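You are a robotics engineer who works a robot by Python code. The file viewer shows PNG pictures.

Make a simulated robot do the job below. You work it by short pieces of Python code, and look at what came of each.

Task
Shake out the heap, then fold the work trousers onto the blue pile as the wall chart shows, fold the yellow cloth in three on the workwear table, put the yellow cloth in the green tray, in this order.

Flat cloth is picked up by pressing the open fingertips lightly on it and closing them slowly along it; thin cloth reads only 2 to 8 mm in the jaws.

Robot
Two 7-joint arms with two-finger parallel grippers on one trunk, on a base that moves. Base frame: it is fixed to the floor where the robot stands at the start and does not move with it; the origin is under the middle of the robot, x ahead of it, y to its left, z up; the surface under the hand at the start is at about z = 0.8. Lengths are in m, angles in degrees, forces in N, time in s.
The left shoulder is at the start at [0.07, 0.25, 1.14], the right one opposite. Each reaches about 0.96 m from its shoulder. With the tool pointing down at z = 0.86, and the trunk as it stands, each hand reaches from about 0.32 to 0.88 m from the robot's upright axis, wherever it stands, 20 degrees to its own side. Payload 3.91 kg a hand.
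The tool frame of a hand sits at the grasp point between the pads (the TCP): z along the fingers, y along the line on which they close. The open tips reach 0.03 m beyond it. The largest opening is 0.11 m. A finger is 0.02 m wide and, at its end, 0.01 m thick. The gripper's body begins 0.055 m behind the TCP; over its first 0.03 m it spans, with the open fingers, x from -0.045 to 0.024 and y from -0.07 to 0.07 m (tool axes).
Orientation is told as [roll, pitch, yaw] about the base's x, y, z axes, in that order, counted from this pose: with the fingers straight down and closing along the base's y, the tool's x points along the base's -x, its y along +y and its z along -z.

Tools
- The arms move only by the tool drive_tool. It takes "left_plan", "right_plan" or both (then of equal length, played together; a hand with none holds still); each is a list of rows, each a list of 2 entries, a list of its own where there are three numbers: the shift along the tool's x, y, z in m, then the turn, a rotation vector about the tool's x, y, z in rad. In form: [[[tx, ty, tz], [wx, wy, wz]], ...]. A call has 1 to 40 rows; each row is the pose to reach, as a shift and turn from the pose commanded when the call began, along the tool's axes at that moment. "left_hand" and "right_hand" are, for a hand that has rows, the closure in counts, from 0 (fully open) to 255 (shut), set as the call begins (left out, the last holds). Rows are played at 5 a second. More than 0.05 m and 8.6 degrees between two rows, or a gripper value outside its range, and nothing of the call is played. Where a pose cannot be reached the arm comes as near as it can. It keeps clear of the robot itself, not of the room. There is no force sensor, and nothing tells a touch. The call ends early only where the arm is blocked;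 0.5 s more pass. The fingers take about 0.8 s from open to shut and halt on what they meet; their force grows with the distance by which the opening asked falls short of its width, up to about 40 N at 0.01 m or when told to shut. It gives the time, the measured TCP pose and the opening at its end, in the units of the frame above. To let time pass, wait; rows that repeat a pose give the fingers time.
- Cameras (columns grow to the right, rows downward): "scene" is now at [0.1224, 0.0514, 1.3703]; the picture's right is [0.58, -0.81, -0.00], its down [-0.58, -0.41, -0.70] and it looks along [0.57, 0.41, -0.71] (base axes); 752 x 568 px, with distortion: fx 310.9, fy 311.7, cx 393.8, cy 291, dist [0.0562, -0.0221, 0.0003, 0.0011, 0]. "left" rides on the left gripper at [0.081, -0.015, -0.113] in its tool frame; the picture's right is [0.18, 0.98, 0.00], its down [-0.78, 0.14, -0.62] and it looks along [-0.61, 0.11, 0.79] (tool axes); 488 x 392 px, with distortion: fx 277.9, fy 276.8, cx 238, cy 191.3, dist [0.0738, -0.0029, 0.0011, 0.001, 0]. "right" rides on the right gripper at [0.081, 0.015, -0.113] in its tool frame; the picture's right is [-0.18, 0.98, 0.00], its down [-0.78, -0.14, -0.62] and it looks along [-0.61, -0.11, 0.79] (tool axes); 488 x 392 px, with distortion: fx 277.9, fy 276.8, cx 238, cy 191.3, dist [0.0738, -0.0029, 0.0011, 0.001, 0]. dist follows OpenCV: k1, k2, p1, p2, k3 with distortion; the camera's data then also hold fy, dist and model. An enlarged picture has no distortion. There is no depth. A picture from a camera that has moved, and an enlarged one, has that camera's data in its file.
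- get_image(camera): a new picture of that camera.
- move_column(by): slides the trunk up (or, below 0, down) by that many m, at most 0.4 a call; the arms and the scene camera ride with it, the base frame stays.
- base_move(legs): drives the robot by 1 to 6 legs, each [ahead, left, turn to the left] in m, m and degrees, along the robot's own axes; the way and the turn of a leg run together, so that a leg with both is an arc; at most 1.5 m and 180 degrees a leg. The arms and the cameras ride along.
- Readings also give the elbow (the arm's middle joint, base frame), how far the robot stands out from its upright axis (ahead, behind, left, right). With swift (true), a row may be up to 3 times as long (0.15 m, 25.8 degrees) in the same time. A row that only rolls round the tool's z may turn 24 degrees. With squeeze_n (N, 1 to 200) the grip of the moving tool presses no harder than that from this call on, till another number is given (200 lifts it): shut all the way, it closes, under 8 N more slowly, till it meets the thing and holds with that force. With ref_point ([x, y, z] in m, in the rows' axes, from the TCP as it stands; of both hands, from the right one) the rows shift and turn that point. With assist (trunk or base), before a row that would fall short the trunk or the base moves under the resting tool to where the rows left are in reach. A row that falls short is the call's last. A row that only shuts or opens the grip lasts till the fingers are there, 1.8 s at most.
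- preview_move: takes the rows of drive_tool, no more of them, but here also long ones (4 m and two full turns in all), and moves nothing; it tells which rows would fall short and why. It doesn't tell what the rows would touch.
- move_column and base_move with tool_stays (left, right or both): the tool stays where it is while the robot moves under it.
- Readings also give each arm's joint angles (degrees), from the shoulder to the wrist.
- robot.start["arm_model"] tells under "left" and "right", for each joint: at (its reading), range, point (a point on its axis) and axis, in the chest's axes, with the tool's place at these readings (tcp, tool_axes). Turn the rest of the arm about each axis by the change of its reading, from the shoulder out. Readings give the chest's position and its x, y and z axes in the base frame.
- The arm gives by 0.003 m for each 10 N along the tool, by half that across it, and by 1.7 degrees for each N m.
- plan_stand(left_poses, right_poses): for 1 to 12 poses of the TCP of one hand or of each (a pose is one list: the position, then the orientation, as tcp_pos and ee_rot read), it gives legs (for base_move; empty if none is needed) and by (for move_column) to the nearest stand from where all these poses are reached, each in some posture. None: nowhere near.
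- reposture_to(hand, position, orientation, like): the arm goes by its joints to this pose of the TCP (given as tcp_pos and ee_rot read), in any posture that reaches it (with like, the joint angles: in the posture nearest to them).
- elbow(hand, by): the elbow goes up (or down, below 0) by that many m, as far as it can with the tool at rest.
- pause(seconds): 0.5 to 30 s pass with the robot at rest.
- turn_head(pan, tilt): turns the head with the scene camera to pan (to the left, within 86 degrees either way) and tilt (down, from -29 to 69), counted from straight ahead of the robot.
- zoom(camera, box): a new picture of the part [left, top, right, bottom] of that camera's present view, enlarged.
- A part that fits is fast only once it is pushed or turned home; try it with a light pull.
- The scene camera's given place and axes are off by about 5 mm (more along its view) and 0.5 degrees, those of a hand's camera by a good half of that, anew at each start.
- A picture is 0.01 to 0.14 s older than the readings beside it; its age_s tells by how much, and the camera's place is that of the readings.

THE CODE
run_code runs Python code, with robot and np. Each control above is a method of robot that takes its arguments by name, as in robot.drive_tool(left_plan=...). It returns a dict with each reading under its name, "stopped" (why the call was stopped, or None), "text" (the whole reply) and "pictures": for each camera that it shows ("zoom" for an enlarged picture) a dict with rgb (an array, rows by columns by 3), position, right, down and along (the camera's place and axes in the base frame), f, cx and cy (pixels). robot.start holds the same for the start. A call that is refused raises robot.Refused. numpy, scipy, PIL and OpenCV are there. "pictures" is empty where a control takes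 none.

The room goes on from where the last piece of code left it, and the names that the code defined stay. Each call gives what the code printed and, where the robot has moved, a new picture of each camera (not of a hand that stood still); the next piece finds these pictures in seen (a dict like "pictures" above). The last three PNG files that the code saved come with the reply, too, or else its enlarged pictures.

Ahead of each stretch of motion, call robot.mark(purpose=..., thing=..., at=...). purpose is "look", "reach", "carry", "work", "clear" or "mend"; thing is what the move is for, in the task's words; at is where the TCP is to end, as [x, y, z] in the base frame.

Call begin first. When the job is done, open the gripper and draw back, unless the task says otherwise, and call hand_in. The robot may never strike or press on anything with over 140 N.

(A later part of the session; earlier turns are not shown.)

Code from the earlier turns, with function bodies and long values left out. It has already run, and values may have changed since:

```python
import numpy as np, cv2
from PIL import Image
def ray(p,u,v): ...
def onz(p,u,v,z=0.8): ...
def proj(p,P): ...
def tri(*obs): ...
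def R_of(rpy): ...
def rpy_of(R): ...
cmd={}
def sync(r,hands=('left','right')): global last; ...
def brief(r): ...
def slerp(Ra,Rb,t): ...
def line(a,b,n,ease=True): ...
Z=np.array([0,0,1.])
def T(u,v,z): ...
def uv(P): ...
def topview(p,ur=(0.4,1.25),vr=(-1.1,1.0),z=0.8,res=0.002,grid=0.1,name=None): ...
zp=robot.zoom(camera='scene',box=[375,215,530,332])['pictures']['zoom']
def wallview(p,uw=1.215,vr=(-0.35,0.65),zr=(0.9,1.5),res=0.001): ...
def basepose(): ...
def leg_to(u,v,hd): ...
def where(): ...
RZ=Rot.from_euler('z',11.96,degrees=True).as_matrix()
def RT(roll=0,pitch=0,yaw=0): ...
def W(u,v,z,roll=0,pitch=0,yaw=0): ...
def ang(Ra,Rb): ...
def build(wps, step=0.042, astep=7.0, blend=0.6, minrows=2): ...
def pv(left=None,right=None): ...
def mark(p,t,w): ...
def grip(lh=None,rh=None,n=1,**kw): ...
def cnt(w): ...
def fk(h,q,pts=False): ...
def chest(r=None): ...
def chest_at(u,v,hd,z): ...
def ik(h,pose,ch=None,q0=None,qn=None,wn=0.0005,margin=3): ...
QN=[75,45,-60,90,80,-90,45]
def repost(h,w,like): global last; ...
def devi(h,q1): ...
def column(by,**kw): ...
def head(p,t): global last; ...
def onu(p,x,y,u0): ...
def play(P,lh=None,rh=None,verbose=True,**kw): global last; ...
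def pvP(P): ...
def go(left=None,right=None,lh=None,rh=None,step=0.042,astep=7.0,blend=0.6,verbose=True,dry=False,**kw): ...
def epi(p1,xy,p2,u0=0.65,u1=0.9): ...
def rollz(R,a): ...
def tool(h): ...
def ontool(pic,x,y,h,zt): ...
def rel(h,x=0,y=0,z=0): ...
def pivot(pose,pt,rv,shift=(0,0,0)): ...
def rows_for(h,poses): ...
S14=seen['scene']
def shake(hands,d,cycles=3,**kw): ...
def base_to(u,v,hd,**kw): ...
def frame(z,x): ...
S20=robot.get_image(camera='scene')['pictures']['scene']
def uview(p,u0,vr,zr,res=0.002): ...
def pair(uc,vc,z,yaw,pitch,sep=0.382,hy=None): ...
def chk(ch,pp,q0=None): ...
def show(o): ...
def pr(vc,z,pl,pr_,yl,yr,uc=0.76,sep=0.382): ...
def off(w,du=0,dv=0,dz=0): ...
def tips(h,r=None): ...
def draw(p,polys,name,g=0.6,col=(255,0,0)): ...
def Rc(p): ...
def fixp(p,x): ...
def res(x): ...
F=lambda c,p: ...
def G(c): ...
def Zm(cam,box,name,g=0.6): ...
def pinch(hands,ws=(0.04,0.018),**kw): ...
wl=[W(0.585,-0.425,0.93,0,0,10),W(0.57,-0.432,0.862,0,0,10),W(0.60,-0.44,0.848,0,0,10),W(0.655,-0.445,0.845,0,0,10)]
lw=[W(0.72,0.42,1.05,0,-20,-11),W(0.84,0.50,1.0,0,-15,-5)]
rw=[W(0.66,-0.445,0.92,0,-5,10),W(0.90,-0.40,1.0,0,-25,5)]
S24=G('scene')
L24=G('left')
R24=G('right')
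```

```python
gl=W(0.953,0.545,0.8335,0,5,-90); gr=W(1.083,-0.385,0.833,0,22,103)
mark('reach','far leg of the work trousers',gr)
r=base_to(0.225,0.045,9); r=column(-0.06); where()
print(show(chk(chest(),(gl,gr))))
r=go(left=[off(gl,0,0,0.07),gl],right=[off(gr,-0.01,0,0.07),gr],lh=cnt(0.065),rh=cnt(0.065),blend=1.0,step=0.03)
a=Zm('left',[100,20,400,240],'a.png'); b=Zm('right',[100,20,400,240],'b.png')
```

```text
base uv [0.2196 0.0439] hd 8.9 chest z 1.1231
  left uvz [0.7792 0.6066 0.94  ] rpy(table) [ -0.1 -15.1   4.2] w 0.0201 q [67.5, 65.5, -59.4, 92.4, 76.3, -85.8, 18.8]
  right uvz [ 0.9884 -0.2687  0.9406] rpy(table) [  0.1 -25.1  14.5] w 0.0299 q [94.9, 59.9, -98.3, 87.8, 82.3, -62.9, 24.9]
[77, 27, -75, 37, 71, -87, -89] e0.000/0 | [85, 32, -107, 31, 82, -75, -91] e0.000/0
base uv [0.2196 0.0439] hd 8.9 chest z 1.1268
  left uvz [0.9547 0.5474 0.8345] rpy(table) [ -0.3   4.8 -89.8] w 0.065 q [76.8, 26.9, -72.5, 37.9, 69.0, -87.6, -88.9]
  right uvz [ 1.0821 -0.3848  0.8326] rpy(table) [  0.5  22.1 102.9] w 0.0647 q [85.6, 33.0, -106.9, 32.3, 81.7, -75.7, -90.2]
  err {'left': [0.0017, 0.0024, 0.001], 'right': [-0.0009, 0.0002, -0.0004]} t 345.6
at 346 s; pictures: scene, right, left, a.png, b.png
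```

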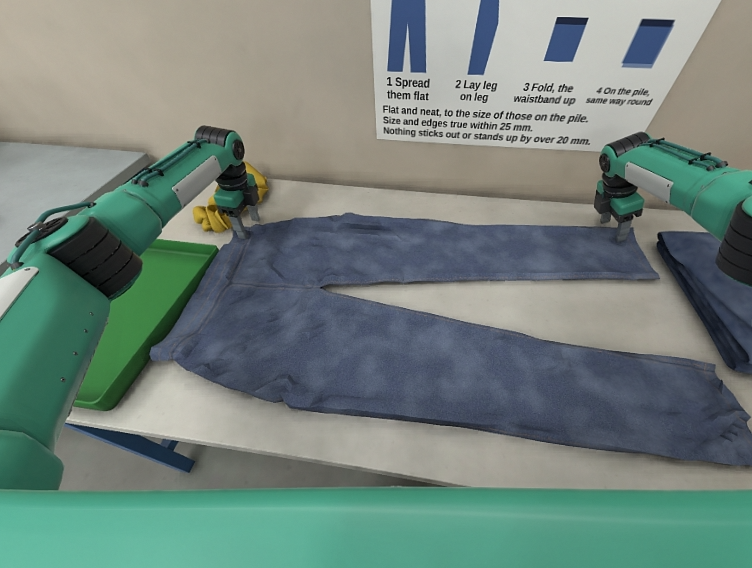

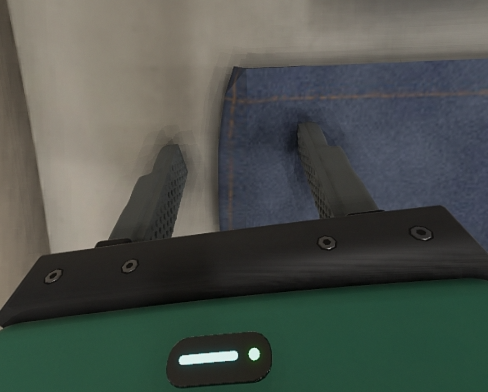

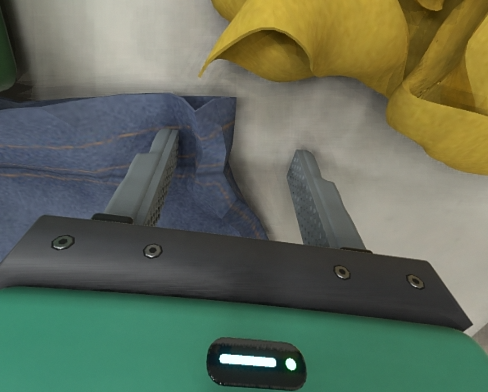

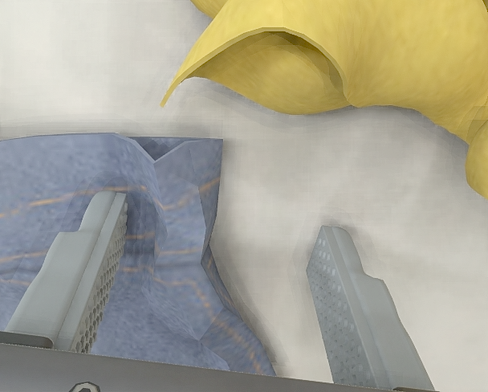

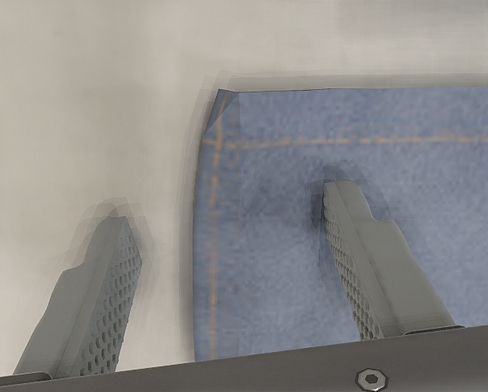

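```python
def pinch2(poses,ws,shift,dz=-0.002):
    # close in steps while the TCP drifts by 'shift' (table axes), tips kept on the table
    for k,w in enumerate(list(ws)+[0]):
        f=(k+1)/(len(ws)+1)
        P={h:[(poses[h][0]+T(*shift[h],0)*(f-0.5/(len(ws)+1))+Z*dz,poses[h][1]),(poses[h][0]+T(*shift[h],0)*f+Z*dz,poses[h][1])] for h in poses}
        c=cnt(w) if w else 255
        r=play(P,c if 'left' in poses else None,c if 'right' in poses else None,verbose=(w==0))
    return r
r=pinch2(dict(left=gl,right=gr),(0.042,0.02),dict(left=(-0.012,0),right=(-0.018,-0.004)))
mark('work','far leg of the work trousers',T(0.57,-0.41,0.85))
r=go(left=[off(cmd['left'],-0.012,0,0.045)],right=[off(cmd['right'],-0.014,0,0.06)],step=0.025)
a=Zm('left',[100,20,400,240],'a.png'); b=Zm('right',[100,20,400,240],'b.png')
```

```text
base uv [0.2196 0.0439] hd 8.9 chest z 1.125
  left uvz [0.9409 0.5462 0.8369] rpy(table) [  0.1   5.  -90.2] w 0.0037 q [75.7, 29.9, -72.2, 44.2, 68.9, -88.6, -86.3]
  right uvz [ 1.0655 -0.3894  0.8339] rpy(table) [ -0.2  22.2 102.9] w 0.0077 q [86.7, 37.7, -107.2, 41.4, 80.1, -75.7, -85.8]
  err {'left': [-0.0001, 0.0012, 0.0054], 'right': [0.0005, -0.0004, 0.0029]} t 348.6
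base uv [0.2196 0.0439] hd 8.9 chest z 1.1237
  left uvz [0.9306 0.5457 0.8749] rpy(table) [  0.    4.9 -90.2] w 0.0035 q [78.7, 33.8, -73.9, 51.2, 71.7, -92.0, -83.2]
  right uvz [ 1.052  -0.3881  0.8896] rpy(table) [  0.3  22.  103.1] w 0.0073 q [93.1, 42.5, -108.0, 50.8, 79.6, -81.0, -83.3]
  err {'left': [0.0016, 0.0007, -0.0016], 'right': [0.001, 0.0009, -0.0014]} t 350.0
at 350 s; pictures: scene, right, left, a.png, b.png
```

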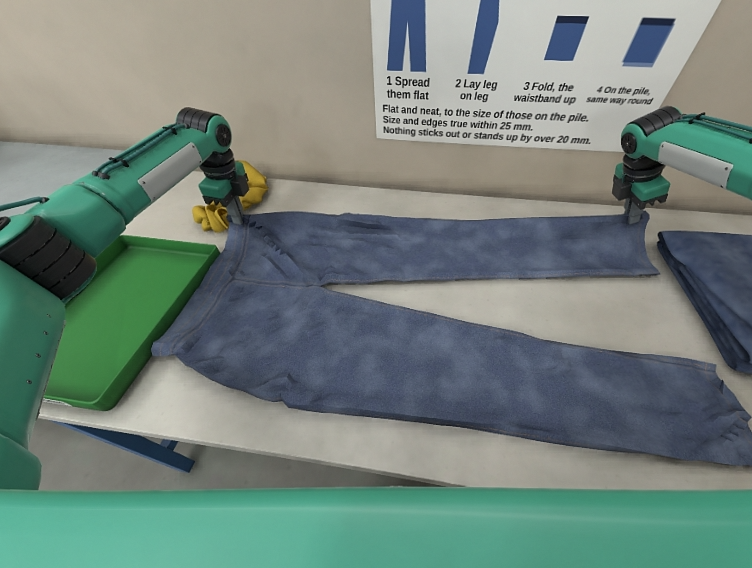

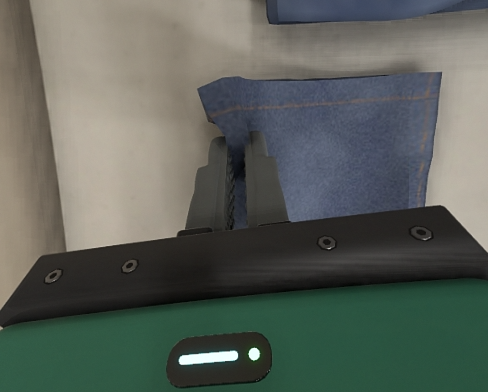

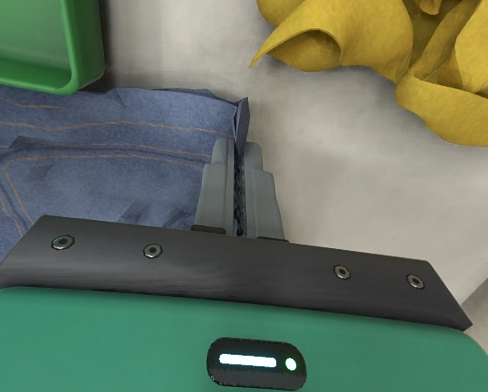

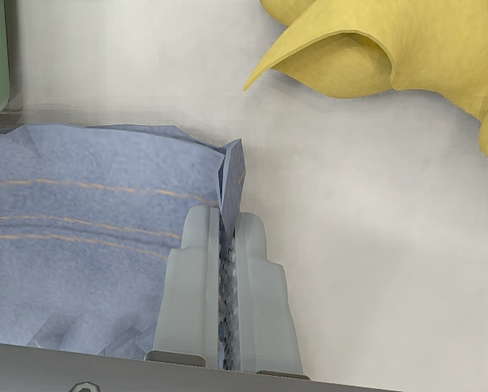

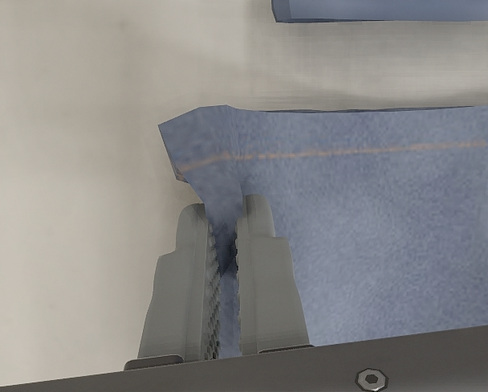

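```python
def Wt(u,v,z,roll=0,pitch=0,yaw=0,d=0.03):
    R=RT(roll,pitch,yaw); return (T(u,v,z)-R[:,2]*d,R)
def tipuv(h): p,R=tool(h); return uv(p+R[:,2]*0.03)
print(tipuv('left'),tipuv('right'),np.linalg.norm(tipuv('left')-tipuv('right')))
Lp=[(0.905,0.075),(0.845,0.135),(0.76,0.155),(0.69,0.13),(0.635,0.08),(0.605,0.045)]
Rp=[(1.02,0.10),(0.93,0.165),(0.82,0.175),(0.72,0.135),(0.64,0.075),(0.595,0.04)]
Lw=[];Rw=[]
for k,(l,r_) in enumerate(zip(Lp,Rp)):
    f=(k+1)/len(Lp); vl=0.543-0.016*f
    dv=np.sqrt(0.955**2-(l[0]-r_[0])**2-(l[1]-r_[1])**2)
    Lw.append(Wt(l[0],vl,0.81+l[1],28*f,5-5*f,-90)); Rw.append(Wt(r_[0],vl-dv,0.81+r_[1],-28*f,22-27*f,103-13*f))
print(uv(Rw[-1][0]))
r=go(left=Lw,right=Rw,step=0.025,blend=0.8)
S25=G('scene')
Image.fromarray(topview(S25,(0.4,1.0),(-0.6,0.7),z=0.815,res=0.0012)).save('c.png')
```

```text
[0.9306 0.5483 0.845 ] [ 1.0544 -0.3991  0.8618] 0.9555782685953308
[ 0.5809 -0.4302  0.8764]
base uv [0.2196 0.0439] hd 8.9 chest z 1.1225
  left uvz [0.59   0.5282 0.8811] rpy(table) [ 27.5   0.  -90. ] w 0.0035 q [58.0, 95.1, -73.3, 133.0, 64.7, -53.9, -52.5]
  right uvz [ 0.5808 -0.4293  0.877 ] rpy(table) [-27.8  -5.   90.1] w 0.0073 q [106.6, 134.0, -113.3, 139.4, 70.4, -63.5, -71.5]
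  err {'left': [-0.0009, 0.0012, -0.0004], 'right': [-0.0001, 0.001, 0.0006]} t 355.6
at 356 s; pictures: scene, right, left, c.png
```

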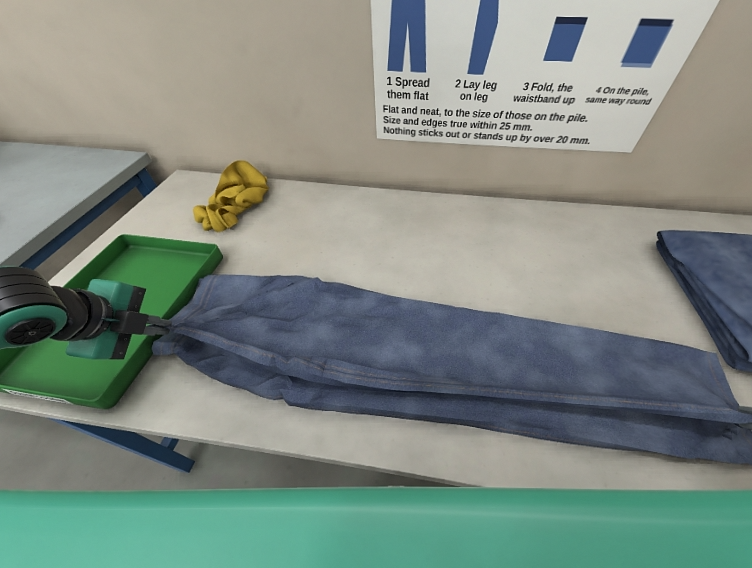

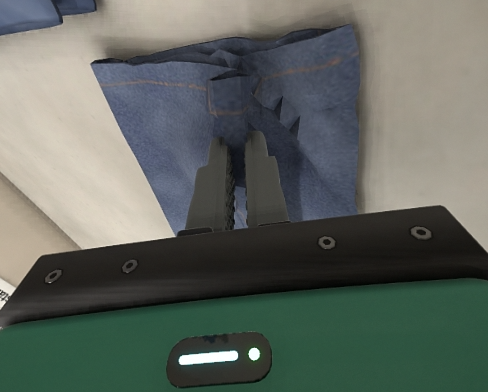

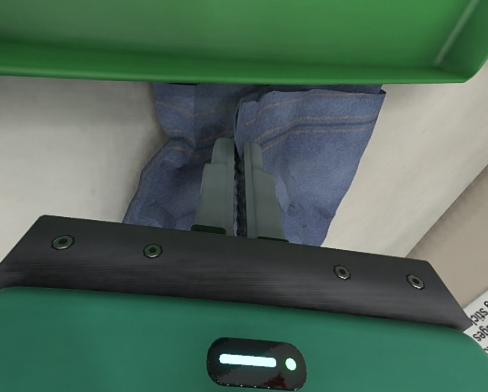

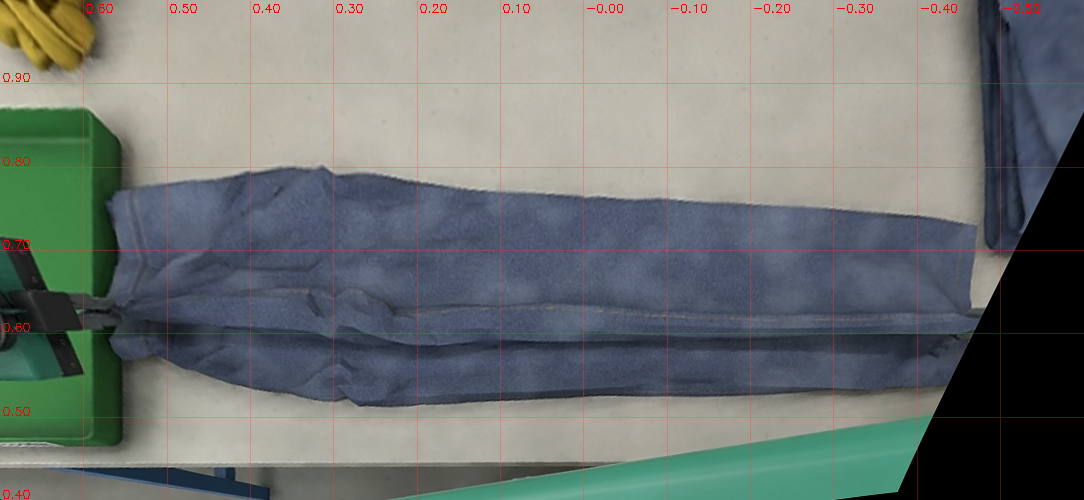

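```python
Lw=[Wt(0.588,0.527,0.832,30,0,-90)]; Rw=[Wt(0.572,-0.429,0.826,-33,-8,90)]
r=go(left=Lw,right=Rw,step=0.012,verbose=False)
mark('clear','far leg of the work trousers',T(0.56,-0.43,0.93))
r=grip(lh=cnt(0.03),rh=cnt(0.04))
S26=G('scene')
Image.fromarray(topview(S26,(0.4,1.0),(-0.6,0.7),z=0.815,res=0.0012)).save('c.png')
```

```text
base uv [0.2196 0.0439] hd 8.9 chest z 1.1243
  left uvz [0.5735 0.5303 0.8567] rpy(table) [ 29.7  -0.3 -90.2] w 0.0306 q [54.8, 97.7, -77.6, 134.3, 57.1, -46.4, -48.9]
  right uvz [ 0.5552 -0.4318  0.8511] rpy(table) [-33.   -8.1  89.7] w 0.0406 q [101.6, 140.6, -117.7, 139.1, 69.6, -49.9, -76.9]
  err {'left': [0.0005, 0.0033, -0.0013], 'right': [-0.0005, 0.0007, 0.0002]} t 359.8
at 360 s; pictures: scene, right, left, c.png
```

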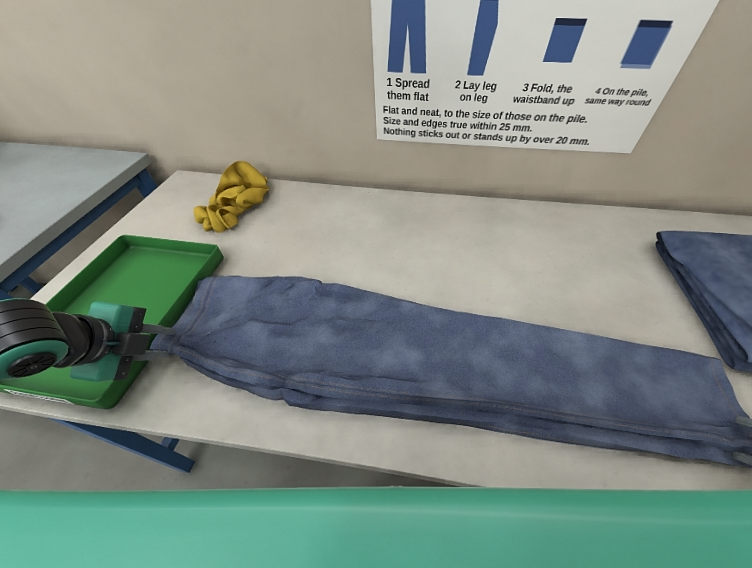

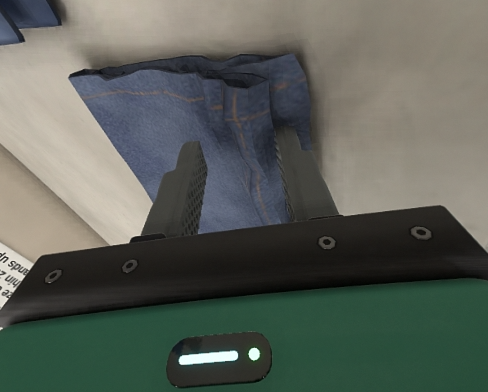

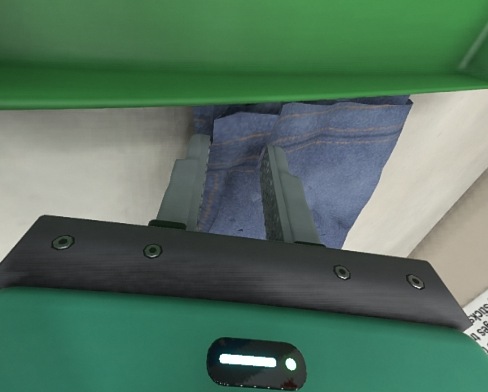

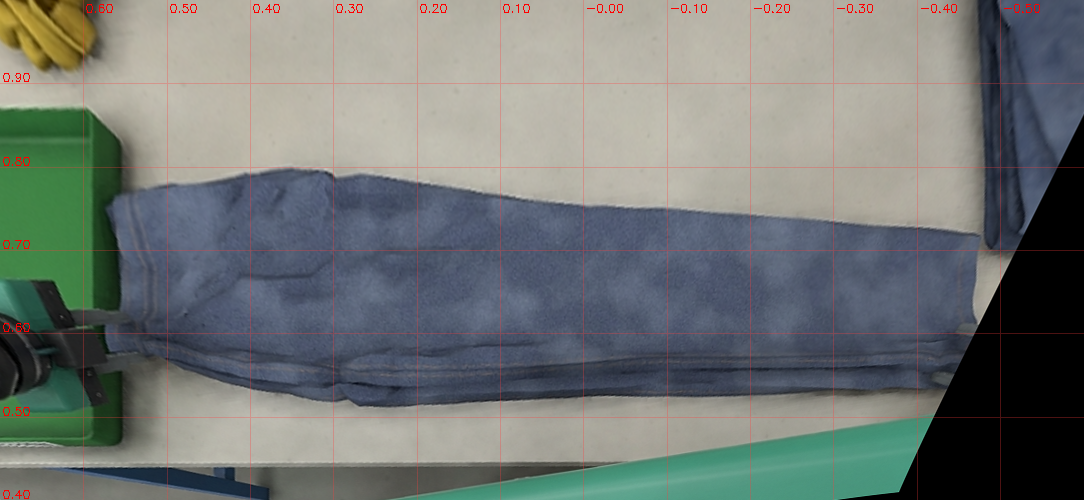

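```python
Lw=[off(cmd['left'],-0.018,0,0.004),off(cmd['left'],-0.04,0,0.06),W(0.62,0.50,1.03,10,0,-60)]
Rw=[off(cmd['right'],-0.035,0,-0.002),(off(cmd['right'],-0.045,-0.02,0.06)[0],RT(-20,-8,90)),W(0.56,-0.56,1.0,0,-5,55)]
r=go(left=Lw,right=Rw,step=0.035,blend=0.5)
head(-25,48)
S27=G('scene')
Image.fromarray(topview(S27,(0.4,1.2),(-0.85,0.6),z=0.815,res=0.0013)).save('c.png')
```

```text
base uv [0.2196 0.0439] hd 8.9 chest z 1.1252
  left uvz [0.6198 0.5028 1.0302] rpy(table) [ 10.    0.1 -60. ] w 0.0306 q [72.0, 75.5, -53.7, 124.4, 87.4, -104.4, -22.9]
  right uvz [ 0.5609 -0.5605  0.9994] rpy(table) [ 0.  -5.  54.5] w 0.0406 q [66.2, 127.1, -70.4, 116.3, 106.9, -81.1, -55.3]
  err {'left': [-0.0002, 0.0028, 0.0002], 'right': [0.0009, -0.0005, -0.0006]} t 362.4
at 364 s; pictures: scene, right, left, c.png
```

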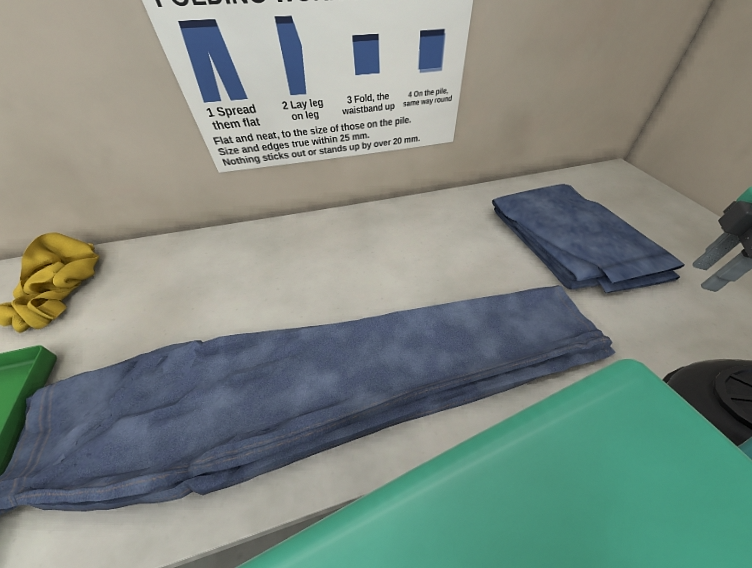

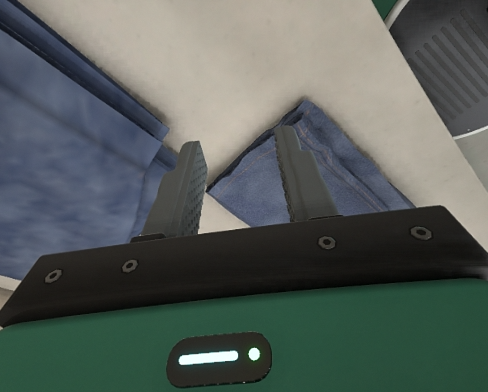

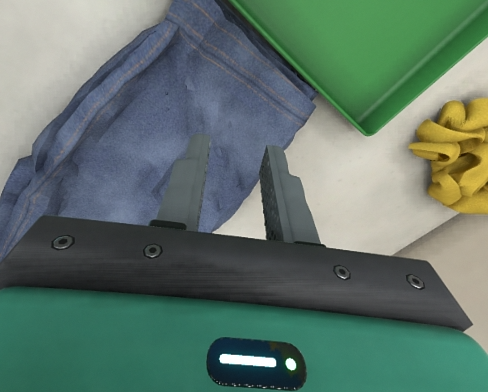

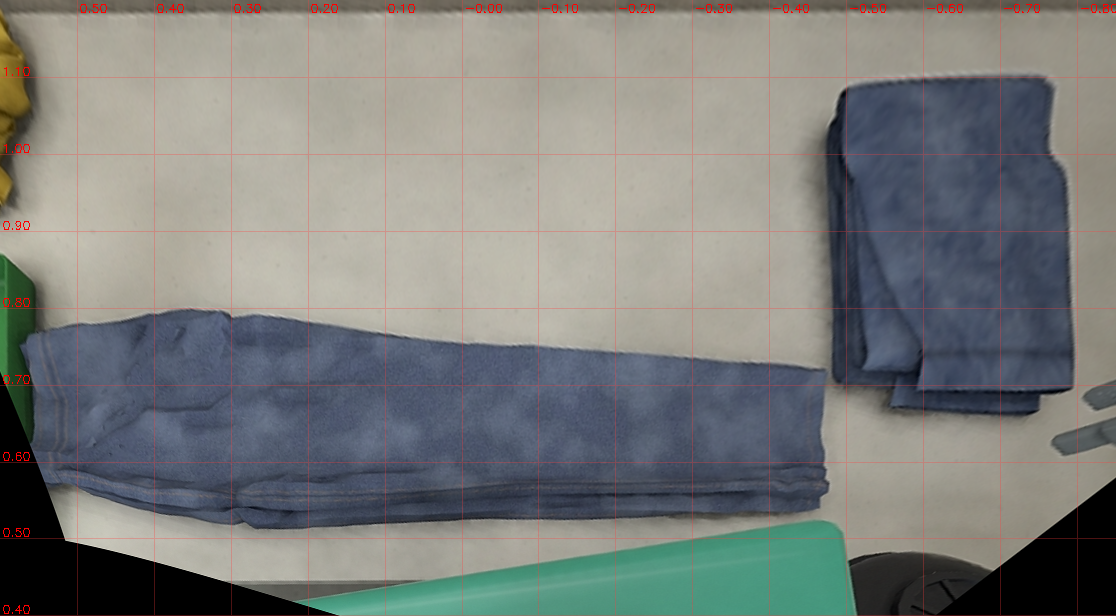

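```python
R27=G('right'); L27=G('left')
a=Zm('scene',[430,270,640,420],'a.png',0.55)
b=Zm('right',[190,80,390,240],'b.png',0.55)
P27=Zm('scene',[485,170,695,305],'c.png',0.55)
```

```text
at 364 s; pictures: a.png, b.png, c.png
```

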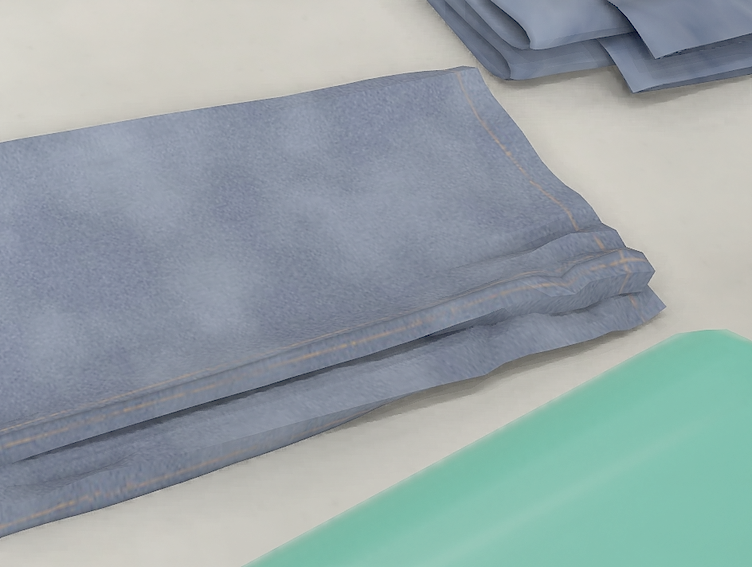

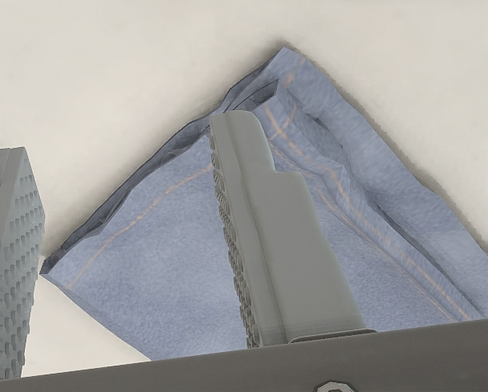

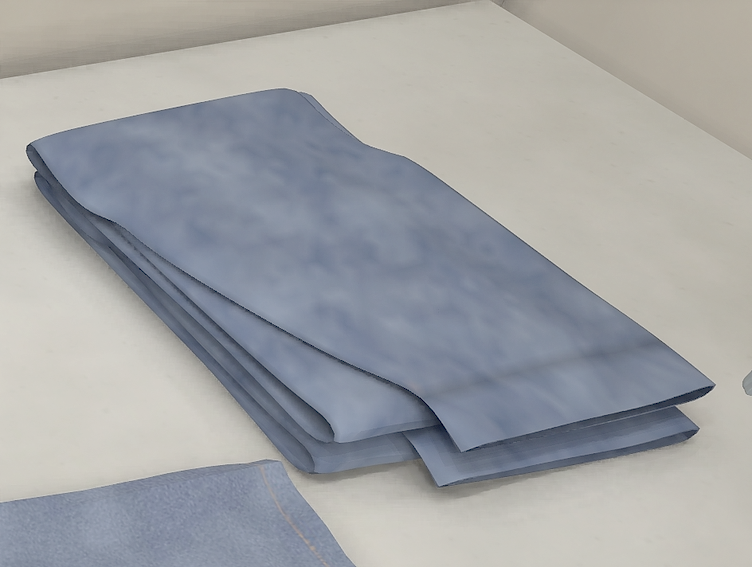

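```python
a2=Zm('scene',[0,330,280,540],'a.png',0.55)
b2=Zm('left',[0,0,330,260],'b.png',0.55)
c2=Zm('right',[0,0,220,290],'c.png',0.55)
```

```text
at 364 s; pictures: a.png, b.png, c.png
```

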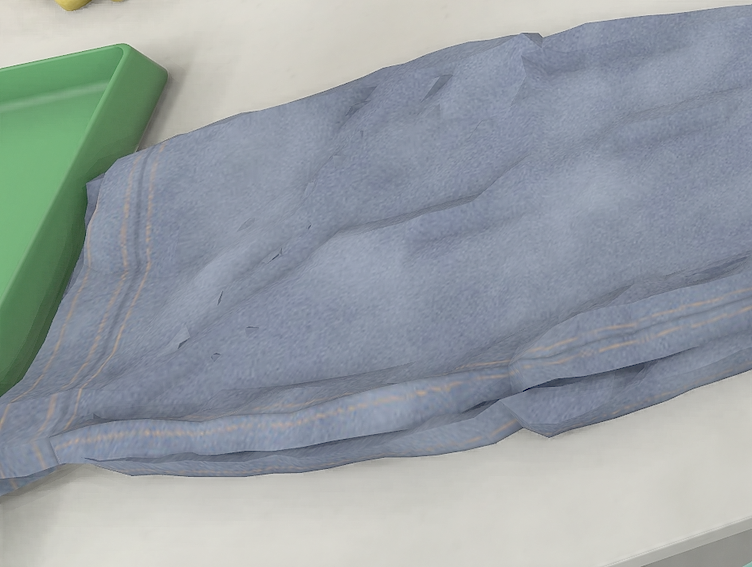

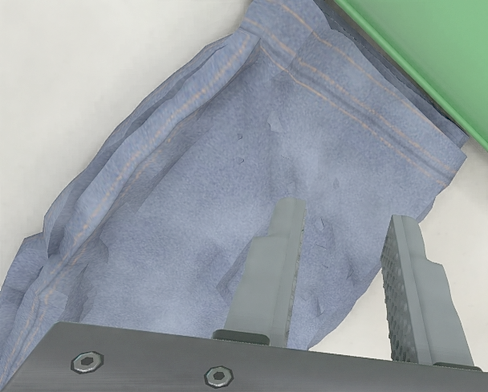

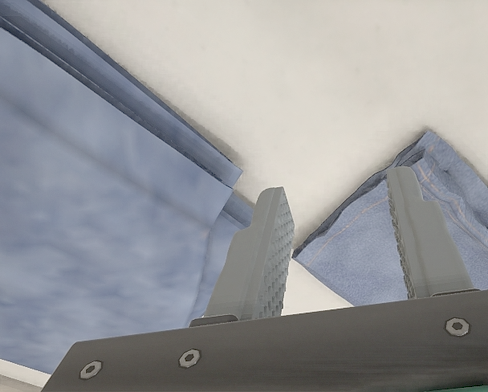

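```python
zpF=F('scene',zp)
for n,obs in dict(topL=[(P27,461,451),(zpF,450,416),(c2,232,188)],lowL=[(P27,439,486),(zpF,446,457),(c2,242,168)],topR=[(P27,715,385),(zpF,690,330)]).items():
    X,e=tri(*obs); print(n,uv(X),np.round(e,4))
for n,obs in dict(hemIn=[(a,474,67),(b,42,272)],hemOutLow=[(a,665,307),(b,285,46)],hemOutTop=[(a,654,272),(b,278,82)]).items():
    X,e=tri(*obs); print(n,uv(X),np.round(e,4))
S20F=F('scene',S20); S14F=F('scene',S14)
def edges(p,z):
    im=topview(p,(0.6,1.15),(-0.85,-0.4),z=z,res=0.001,grid=0); return cv2.cvtColor(im,cv2.COLOR_RGB2GRAY)
ims=[np.stack([edges(P27,z),edges(S20F,z),edges(S20F,z)],-1) for z in(0.83,0.845)]
Image.fromarray(np.hstack(ims)).save('a.png')
```

```text
topL [ 0.6752 -0.5612  0.8394] [0.0007 0.0003 0.0005]
lowL [ 0.6718 -0.5598  0.8113] [0.0013 0.0003 0.001 ]
topR [ 0.6772 -0.7534  0.8406] [0.0004 0.0004]
hemIn [ 0.7117 -0.4677  0.8227] [0.0001 0.0001]
hemOutLow [ 0.5403 -0.4709  0.8085] [0.0012 0.0012]
hemOutTop [ 0.5524 -0.4666  0.8235] [0.0031 0.0031]
at 364 s; pictures: a.png
```

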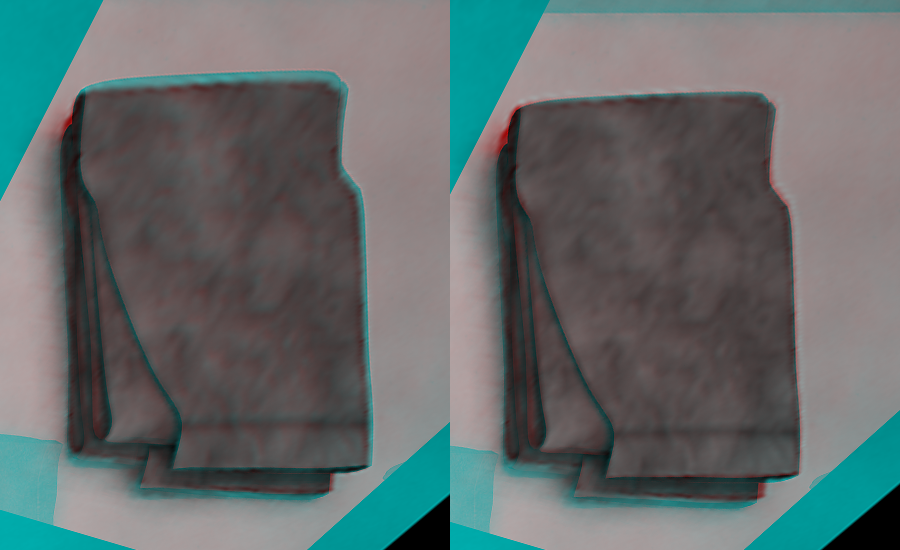

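```python
ZT=0.798
def scoop(edge,inw,alpha,w,depth,up='+y',zt=None,lean=0):
    # edge: (u,v) of the cloth edge; inw: heading (deg) pointing into the cloth; upper finger's tip stays 'depth' inside the edge
    a=np.radians(alpha); d=T(np.cos(np.radians(inw)),np.sin(np.radians(inw)),0)
    z=d*np.sin(a)-Z*np.cos(a); c=d*np.cos(a)+Z*np.sin(a); y=c if up=='+y' else -c
    R=np.stack([np.cross(y,z),y,z],1)
    p=T(edge[0],edge[1],0)+d*(depth-(w/2)*np.cos(a)-0.03*np.sin(a))
    p[2]=(ZT if zt is None else zt)+(w/2+0.008)*np.sin(a)+0.03*np.cos(a)
    return (p,R)
edge=(0.625,-0.469)
g=scoop(edge,90,18,0.05,0.034); print(uv(g[0]),rpy_of(RZ.T@g[1]))
endp=Wt(0.625,0.095,0.835,-40,0,0)
print(ik('right',g,q0=QN),ik('right',endp,q0=QN))
mark('reach','hems of the work trousers',g)
r=go(right=[off(g,0,-0.015,0.08),g],rh=cnt(0.05),step=0.03,blend=1.0)
b=Zm('right',[100,20,400,240],'b.png')
```

```text
[ 0.625  -0.468   0.8367] [18.  0. -0.]
(array([ 69.3, 108.5, -92.4, 113.8, 106.2, -63.9,   6.7]), 0.0, np.float64(0.0), array([ 0.29, -0.59,  1.16])) (array([  88.1,   -1.5, -106.6,   97.4,   98.8, -112. ,  109.4]), 0.0, np.float64(0.0), array([ 0.72, -0.11,  1.11]))
base uv [0.2196 0.0439] hd 8.9 chest z 1.124
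  left uvz [0.6182 0.5047 1.0298] rpy(table) [ 10.   0. -60.] w 0.0306 q [72.1, 75.5, -53.7, 124.4, 87.5, -104.5, -22.9]
  right uvz [ 0.6253 -0.4674  0.8389] rpy(table) [17.3 -0.1 -0.1] w 0.05 q [53.9, 109.4, -81.2, 114.1, 109.9, -59.0, 4.7]
  err {'right': [0.0003, 0.0006, 0.0022]} t 366.6
at 367 s; pictures: scene, right, b.png
```

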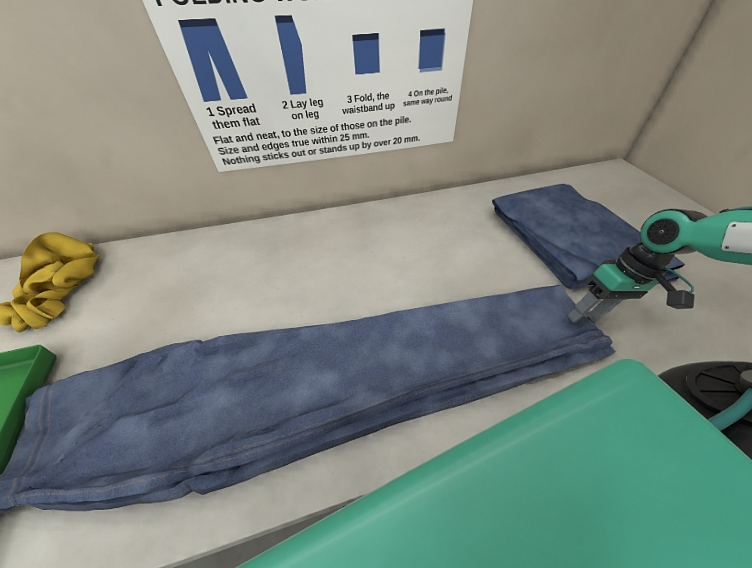

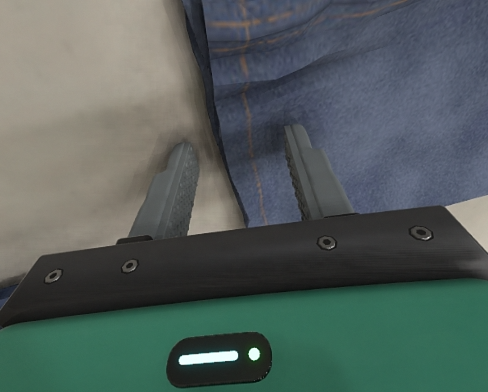

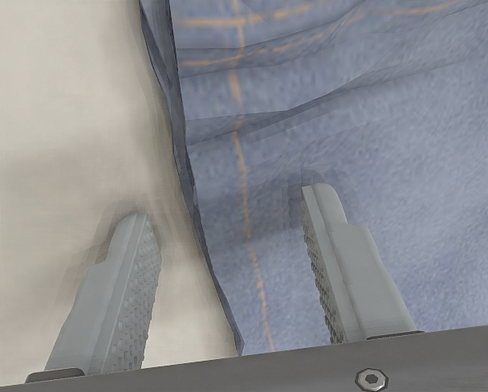

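```python
def scoop_close(specs,steps,verbose=True):
    # specs: hand->(edge,inw,depth,up,zt); steps: list of (alpha,w)
    for k,(al,w) in enumerate(steps):
        lastk=k==len(steps)-1
        P={h:line(cmd[h],scoop(sp[0],sp[1],al,w,sp[2],sp[3],sp[4]),2,False) for h,sp in specs.items()}
        c=255 if lastk else cnt(w)
        r=play(P,c if 'left' in P else None,c if 'right' in P else None,verbose=(lastk and verbose))
    return r
r=scoop_close({'right':(edge,90,0.034,'+y',0.798)},[(12,0.036),(14,0.022),(18,0.008)])
mark('work','hems of the work trousers',endp)
r=go(right=[Wt(0.625,-0.425,0.86,18,0,0)],step=0.025)
b=Zm('right',[100,0,400,240],'b.png'); a=Zm('scene',[480,250,680,400],'a.png')
```

```text
base uv [0.2196 0.044 ] hd 8.9 chest z 1.1242
  left uvz [0.6192 0.5046 1.03  ] rpy(table) [ 10.    0.1 -60. ] w 0.0306 q [72.2, 75.4, -53.7, 124.4, 87.5, -104.5, -22.9]
  right uvz [ 0.6254 -0.4482  0.8332] rpy(table) [17.8  0.1 -0.4] w 0.0081 q [53.0, 108.2, -80.8, 116.0, 108.8, -57.5, 7.9]
  err {'right': [0.0004, -0.0002, 0.003]} t 369.3
base uv [0.2196 0.0439] hd 8.9 chest z 1.1266
  left uvz [0.6211 0.5036 1.029 ] rpy(table) [ 10.    0.1 -60. ] w 0.0306 q [71.9, 75.6, -53.8, 124.5, 87.3, -104.2, -22.9]
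  right uvz [ 0.6266 -0.4344  0.8876] rpy(table) [17.8  0.2 -0.2] w 0.0058 q [57.1, 111.0, -76.1, 120.0, 110.0, -64.8, 12.1]
  err {'right': [0.0016, -0.0001, -0.0009]} t 370.5
at 371 s; pictures: scene, right, b.png, a.png
```

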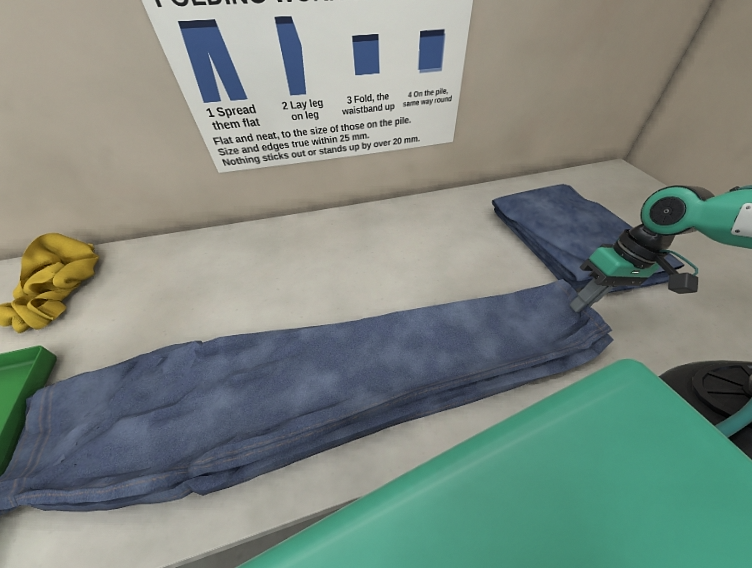

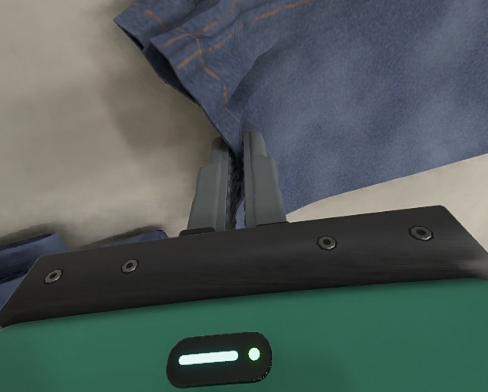

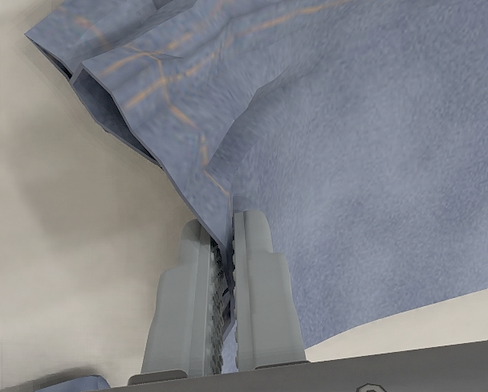

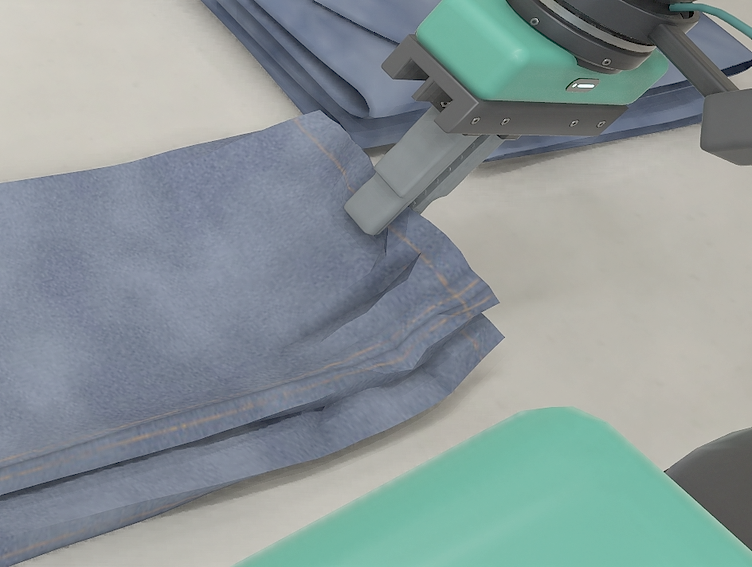

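```python
Rw=[Wt(0.625,-0.37,0.94,12,0,0),Wt(0.625,-0.27,1.01,3,0,0),Wt(0.625,-0.15,1.025,-7,0,0),Wt(0.625,-0.03,0.975,-18,0,0),Wt(0.625,0.05,0.905,-27,0,0),Wt(0.625,0.10,0.84,-33,0,0)]
mark('work','hems of the work trousers',Rw[-1])
r=go(right=Rw,step=0.03,blend=0.8)
```

```text
base uv [0.2196 0.0439] hd 8.9 chest z 1.125
  left uvz [0.6192 0.5043 1.0293] rpy(table) [ 10.1   0.  -60. ] w 0.0306 q [71.5, 75.5, -52.9, 124.8, 87.5, -104.7, -22.6]
  right uvz [0.6256 0.1168 0.8647] rpy(table) [-32.8   0.4  -0.2] w 0.0039 q [96.8, -0.3, -111.3, 102.4, 103.3, -98.6, 108.7]
  err {'right': [0.0006, 0.0005, -0.0005]} t 376.4
at 376 s; pictures: scene, right
```

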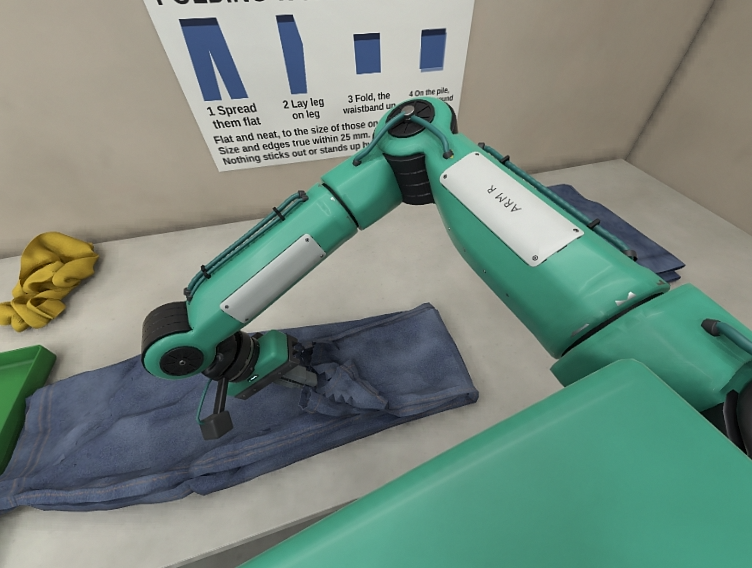

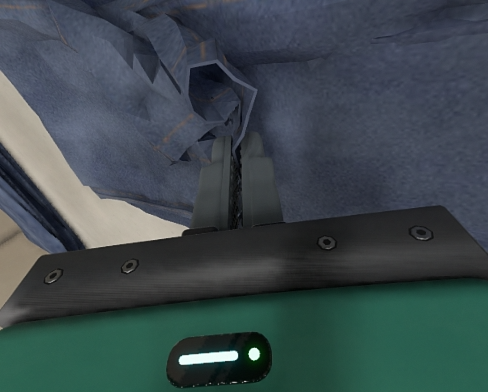

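```python
a=Zm('scene',[270,290,490,440],'a.png',0.5)
b=Zm('right',[60,0,340,240],'b.png',0.5)
Image.fromarray(topview(a,(0.45,0.85),(-0.3,0.25),z=0.825,res=0.0007,grid=0.05)).save('c.png')
```

```text
at 376 s; pictures: a.png, b.png, c.png
```

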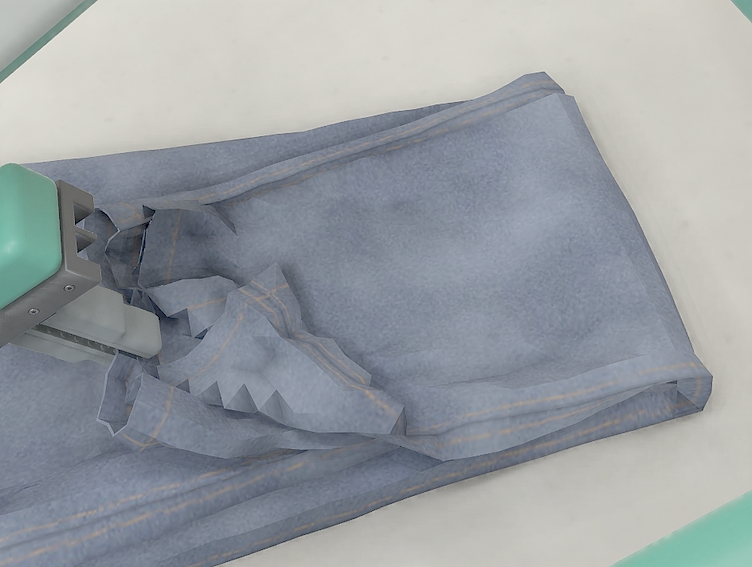

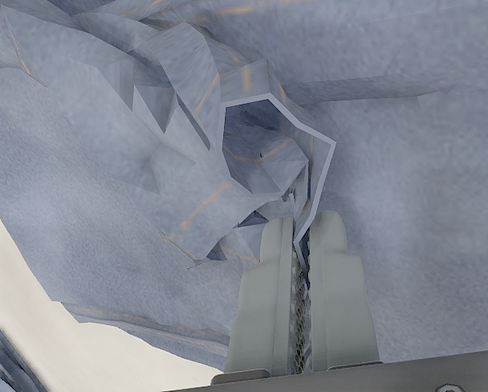

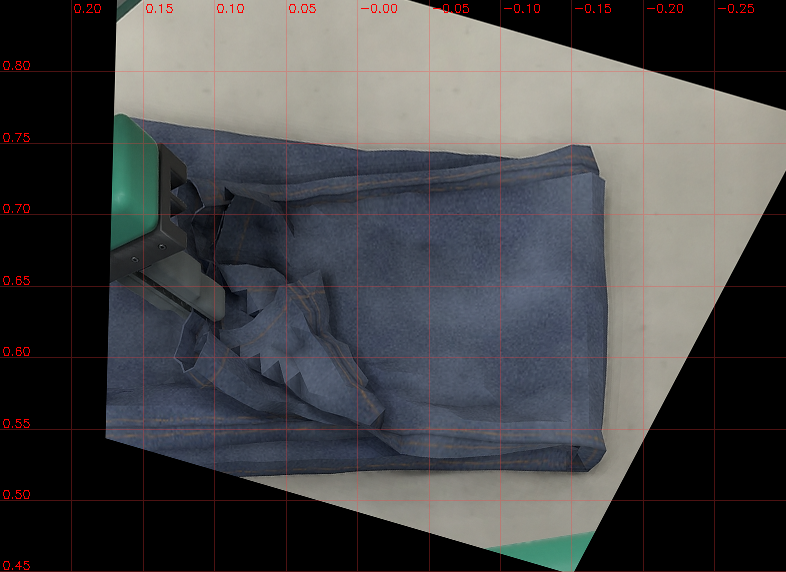

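```python
mark('clear','hems of the work trousers',T(0.56,0.0,1.0))
r=grip(rh=cnt(0.025),verbose=False)
r=go(right=[rel('right',0,0,-0.05),W(0.60,0.08,0.98,-10,0,15),W(0.56,-0.08,1.0,0,0,50)],step=0.035,blend=1.0)
head(0,58)
a=Zm('scene',[290,250,590,450],'a.png',0.5)
Image.fromarray(topview(a,(0.45,0.85),(-0.25,0.3),z=0.825,res=0.0007,grid=0.05)).save('c.png')
```

```text
right hand would fall short: row 11, 12 (row 11: joint 4 at its end (1 is at the shoulder); short by 0.009 m and 2.0 degrees; the last pose is in reach with the trunk moved by -0.05 m; with assist the robot looks for a place from which the rows are in reach)
Traceback (most recent call last):
  File "code105", line 4, in <module>
    r=go(right=[rel('right',0,0,-0.05),W(0.60,0.08,0.98,-10,0,15),W(0.56,-0.08,1.0,0,0,50)],step=0.035,blend=1.0)
  File "code29", line 36, in go
    print(t); raise RuntimeError('not in reach; nothing moved')
              ^^^^^^^^^^^^^^^^^^^^^^^^^^^^^^^^^^^^^^^^^^^^^^^^^
RuntimeError: not in reach; nothing moved
at 377 s; pictures: scene, right
```

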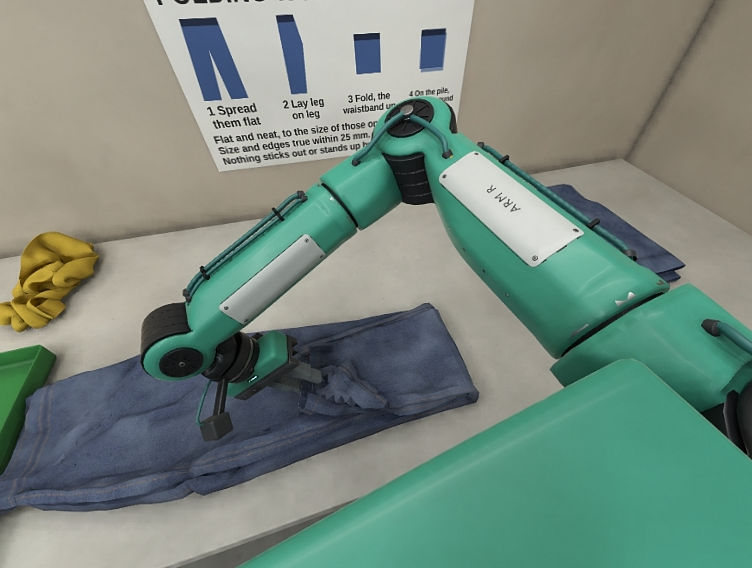

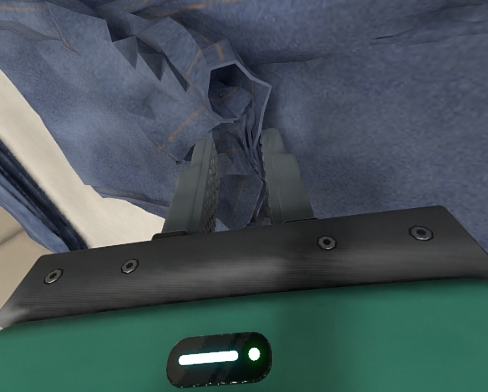

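```python
r=go(right=[rel('right',0,0,-0.05),W(0.65,0.08,0.98,-10,0,10),W(0.68,-0.12,1.02,0,-10,30)],step=0.035,blend=1.0,verbose=False)
r=base_to(0.12,0.08,0); head(0,55); where()
a=Zm('scene',[290,250,560,430],'a.png',0.5)
Image.fromarray(topview(a,(0.45,0.85),(-0.25,0.3),z=0.825,res=0.0007,grid=0.05)).save('c.png')
```

```text
base uv [0.1248 0.075 ] hd 0.0 chest z 1.1247
  left uvz [0.5892 0.4704 1.0291] rpy(table) [ 10.    0.1 -69. ] w 0.0306 q [71.4, 75.5, -52.9, 124.7, 87.4, -104.6, -22.8]
  right uvz [ 0.5506 -0.1528  1.0204] rpy(table) [ 0.3 -9.8 20.7] w 0.0245 q [107.8, 61.2, -94.0, 134.8, 96.5, -86.1, 52.7]
at 383 s; pictures: scene, right, left, a.png, c.png
```

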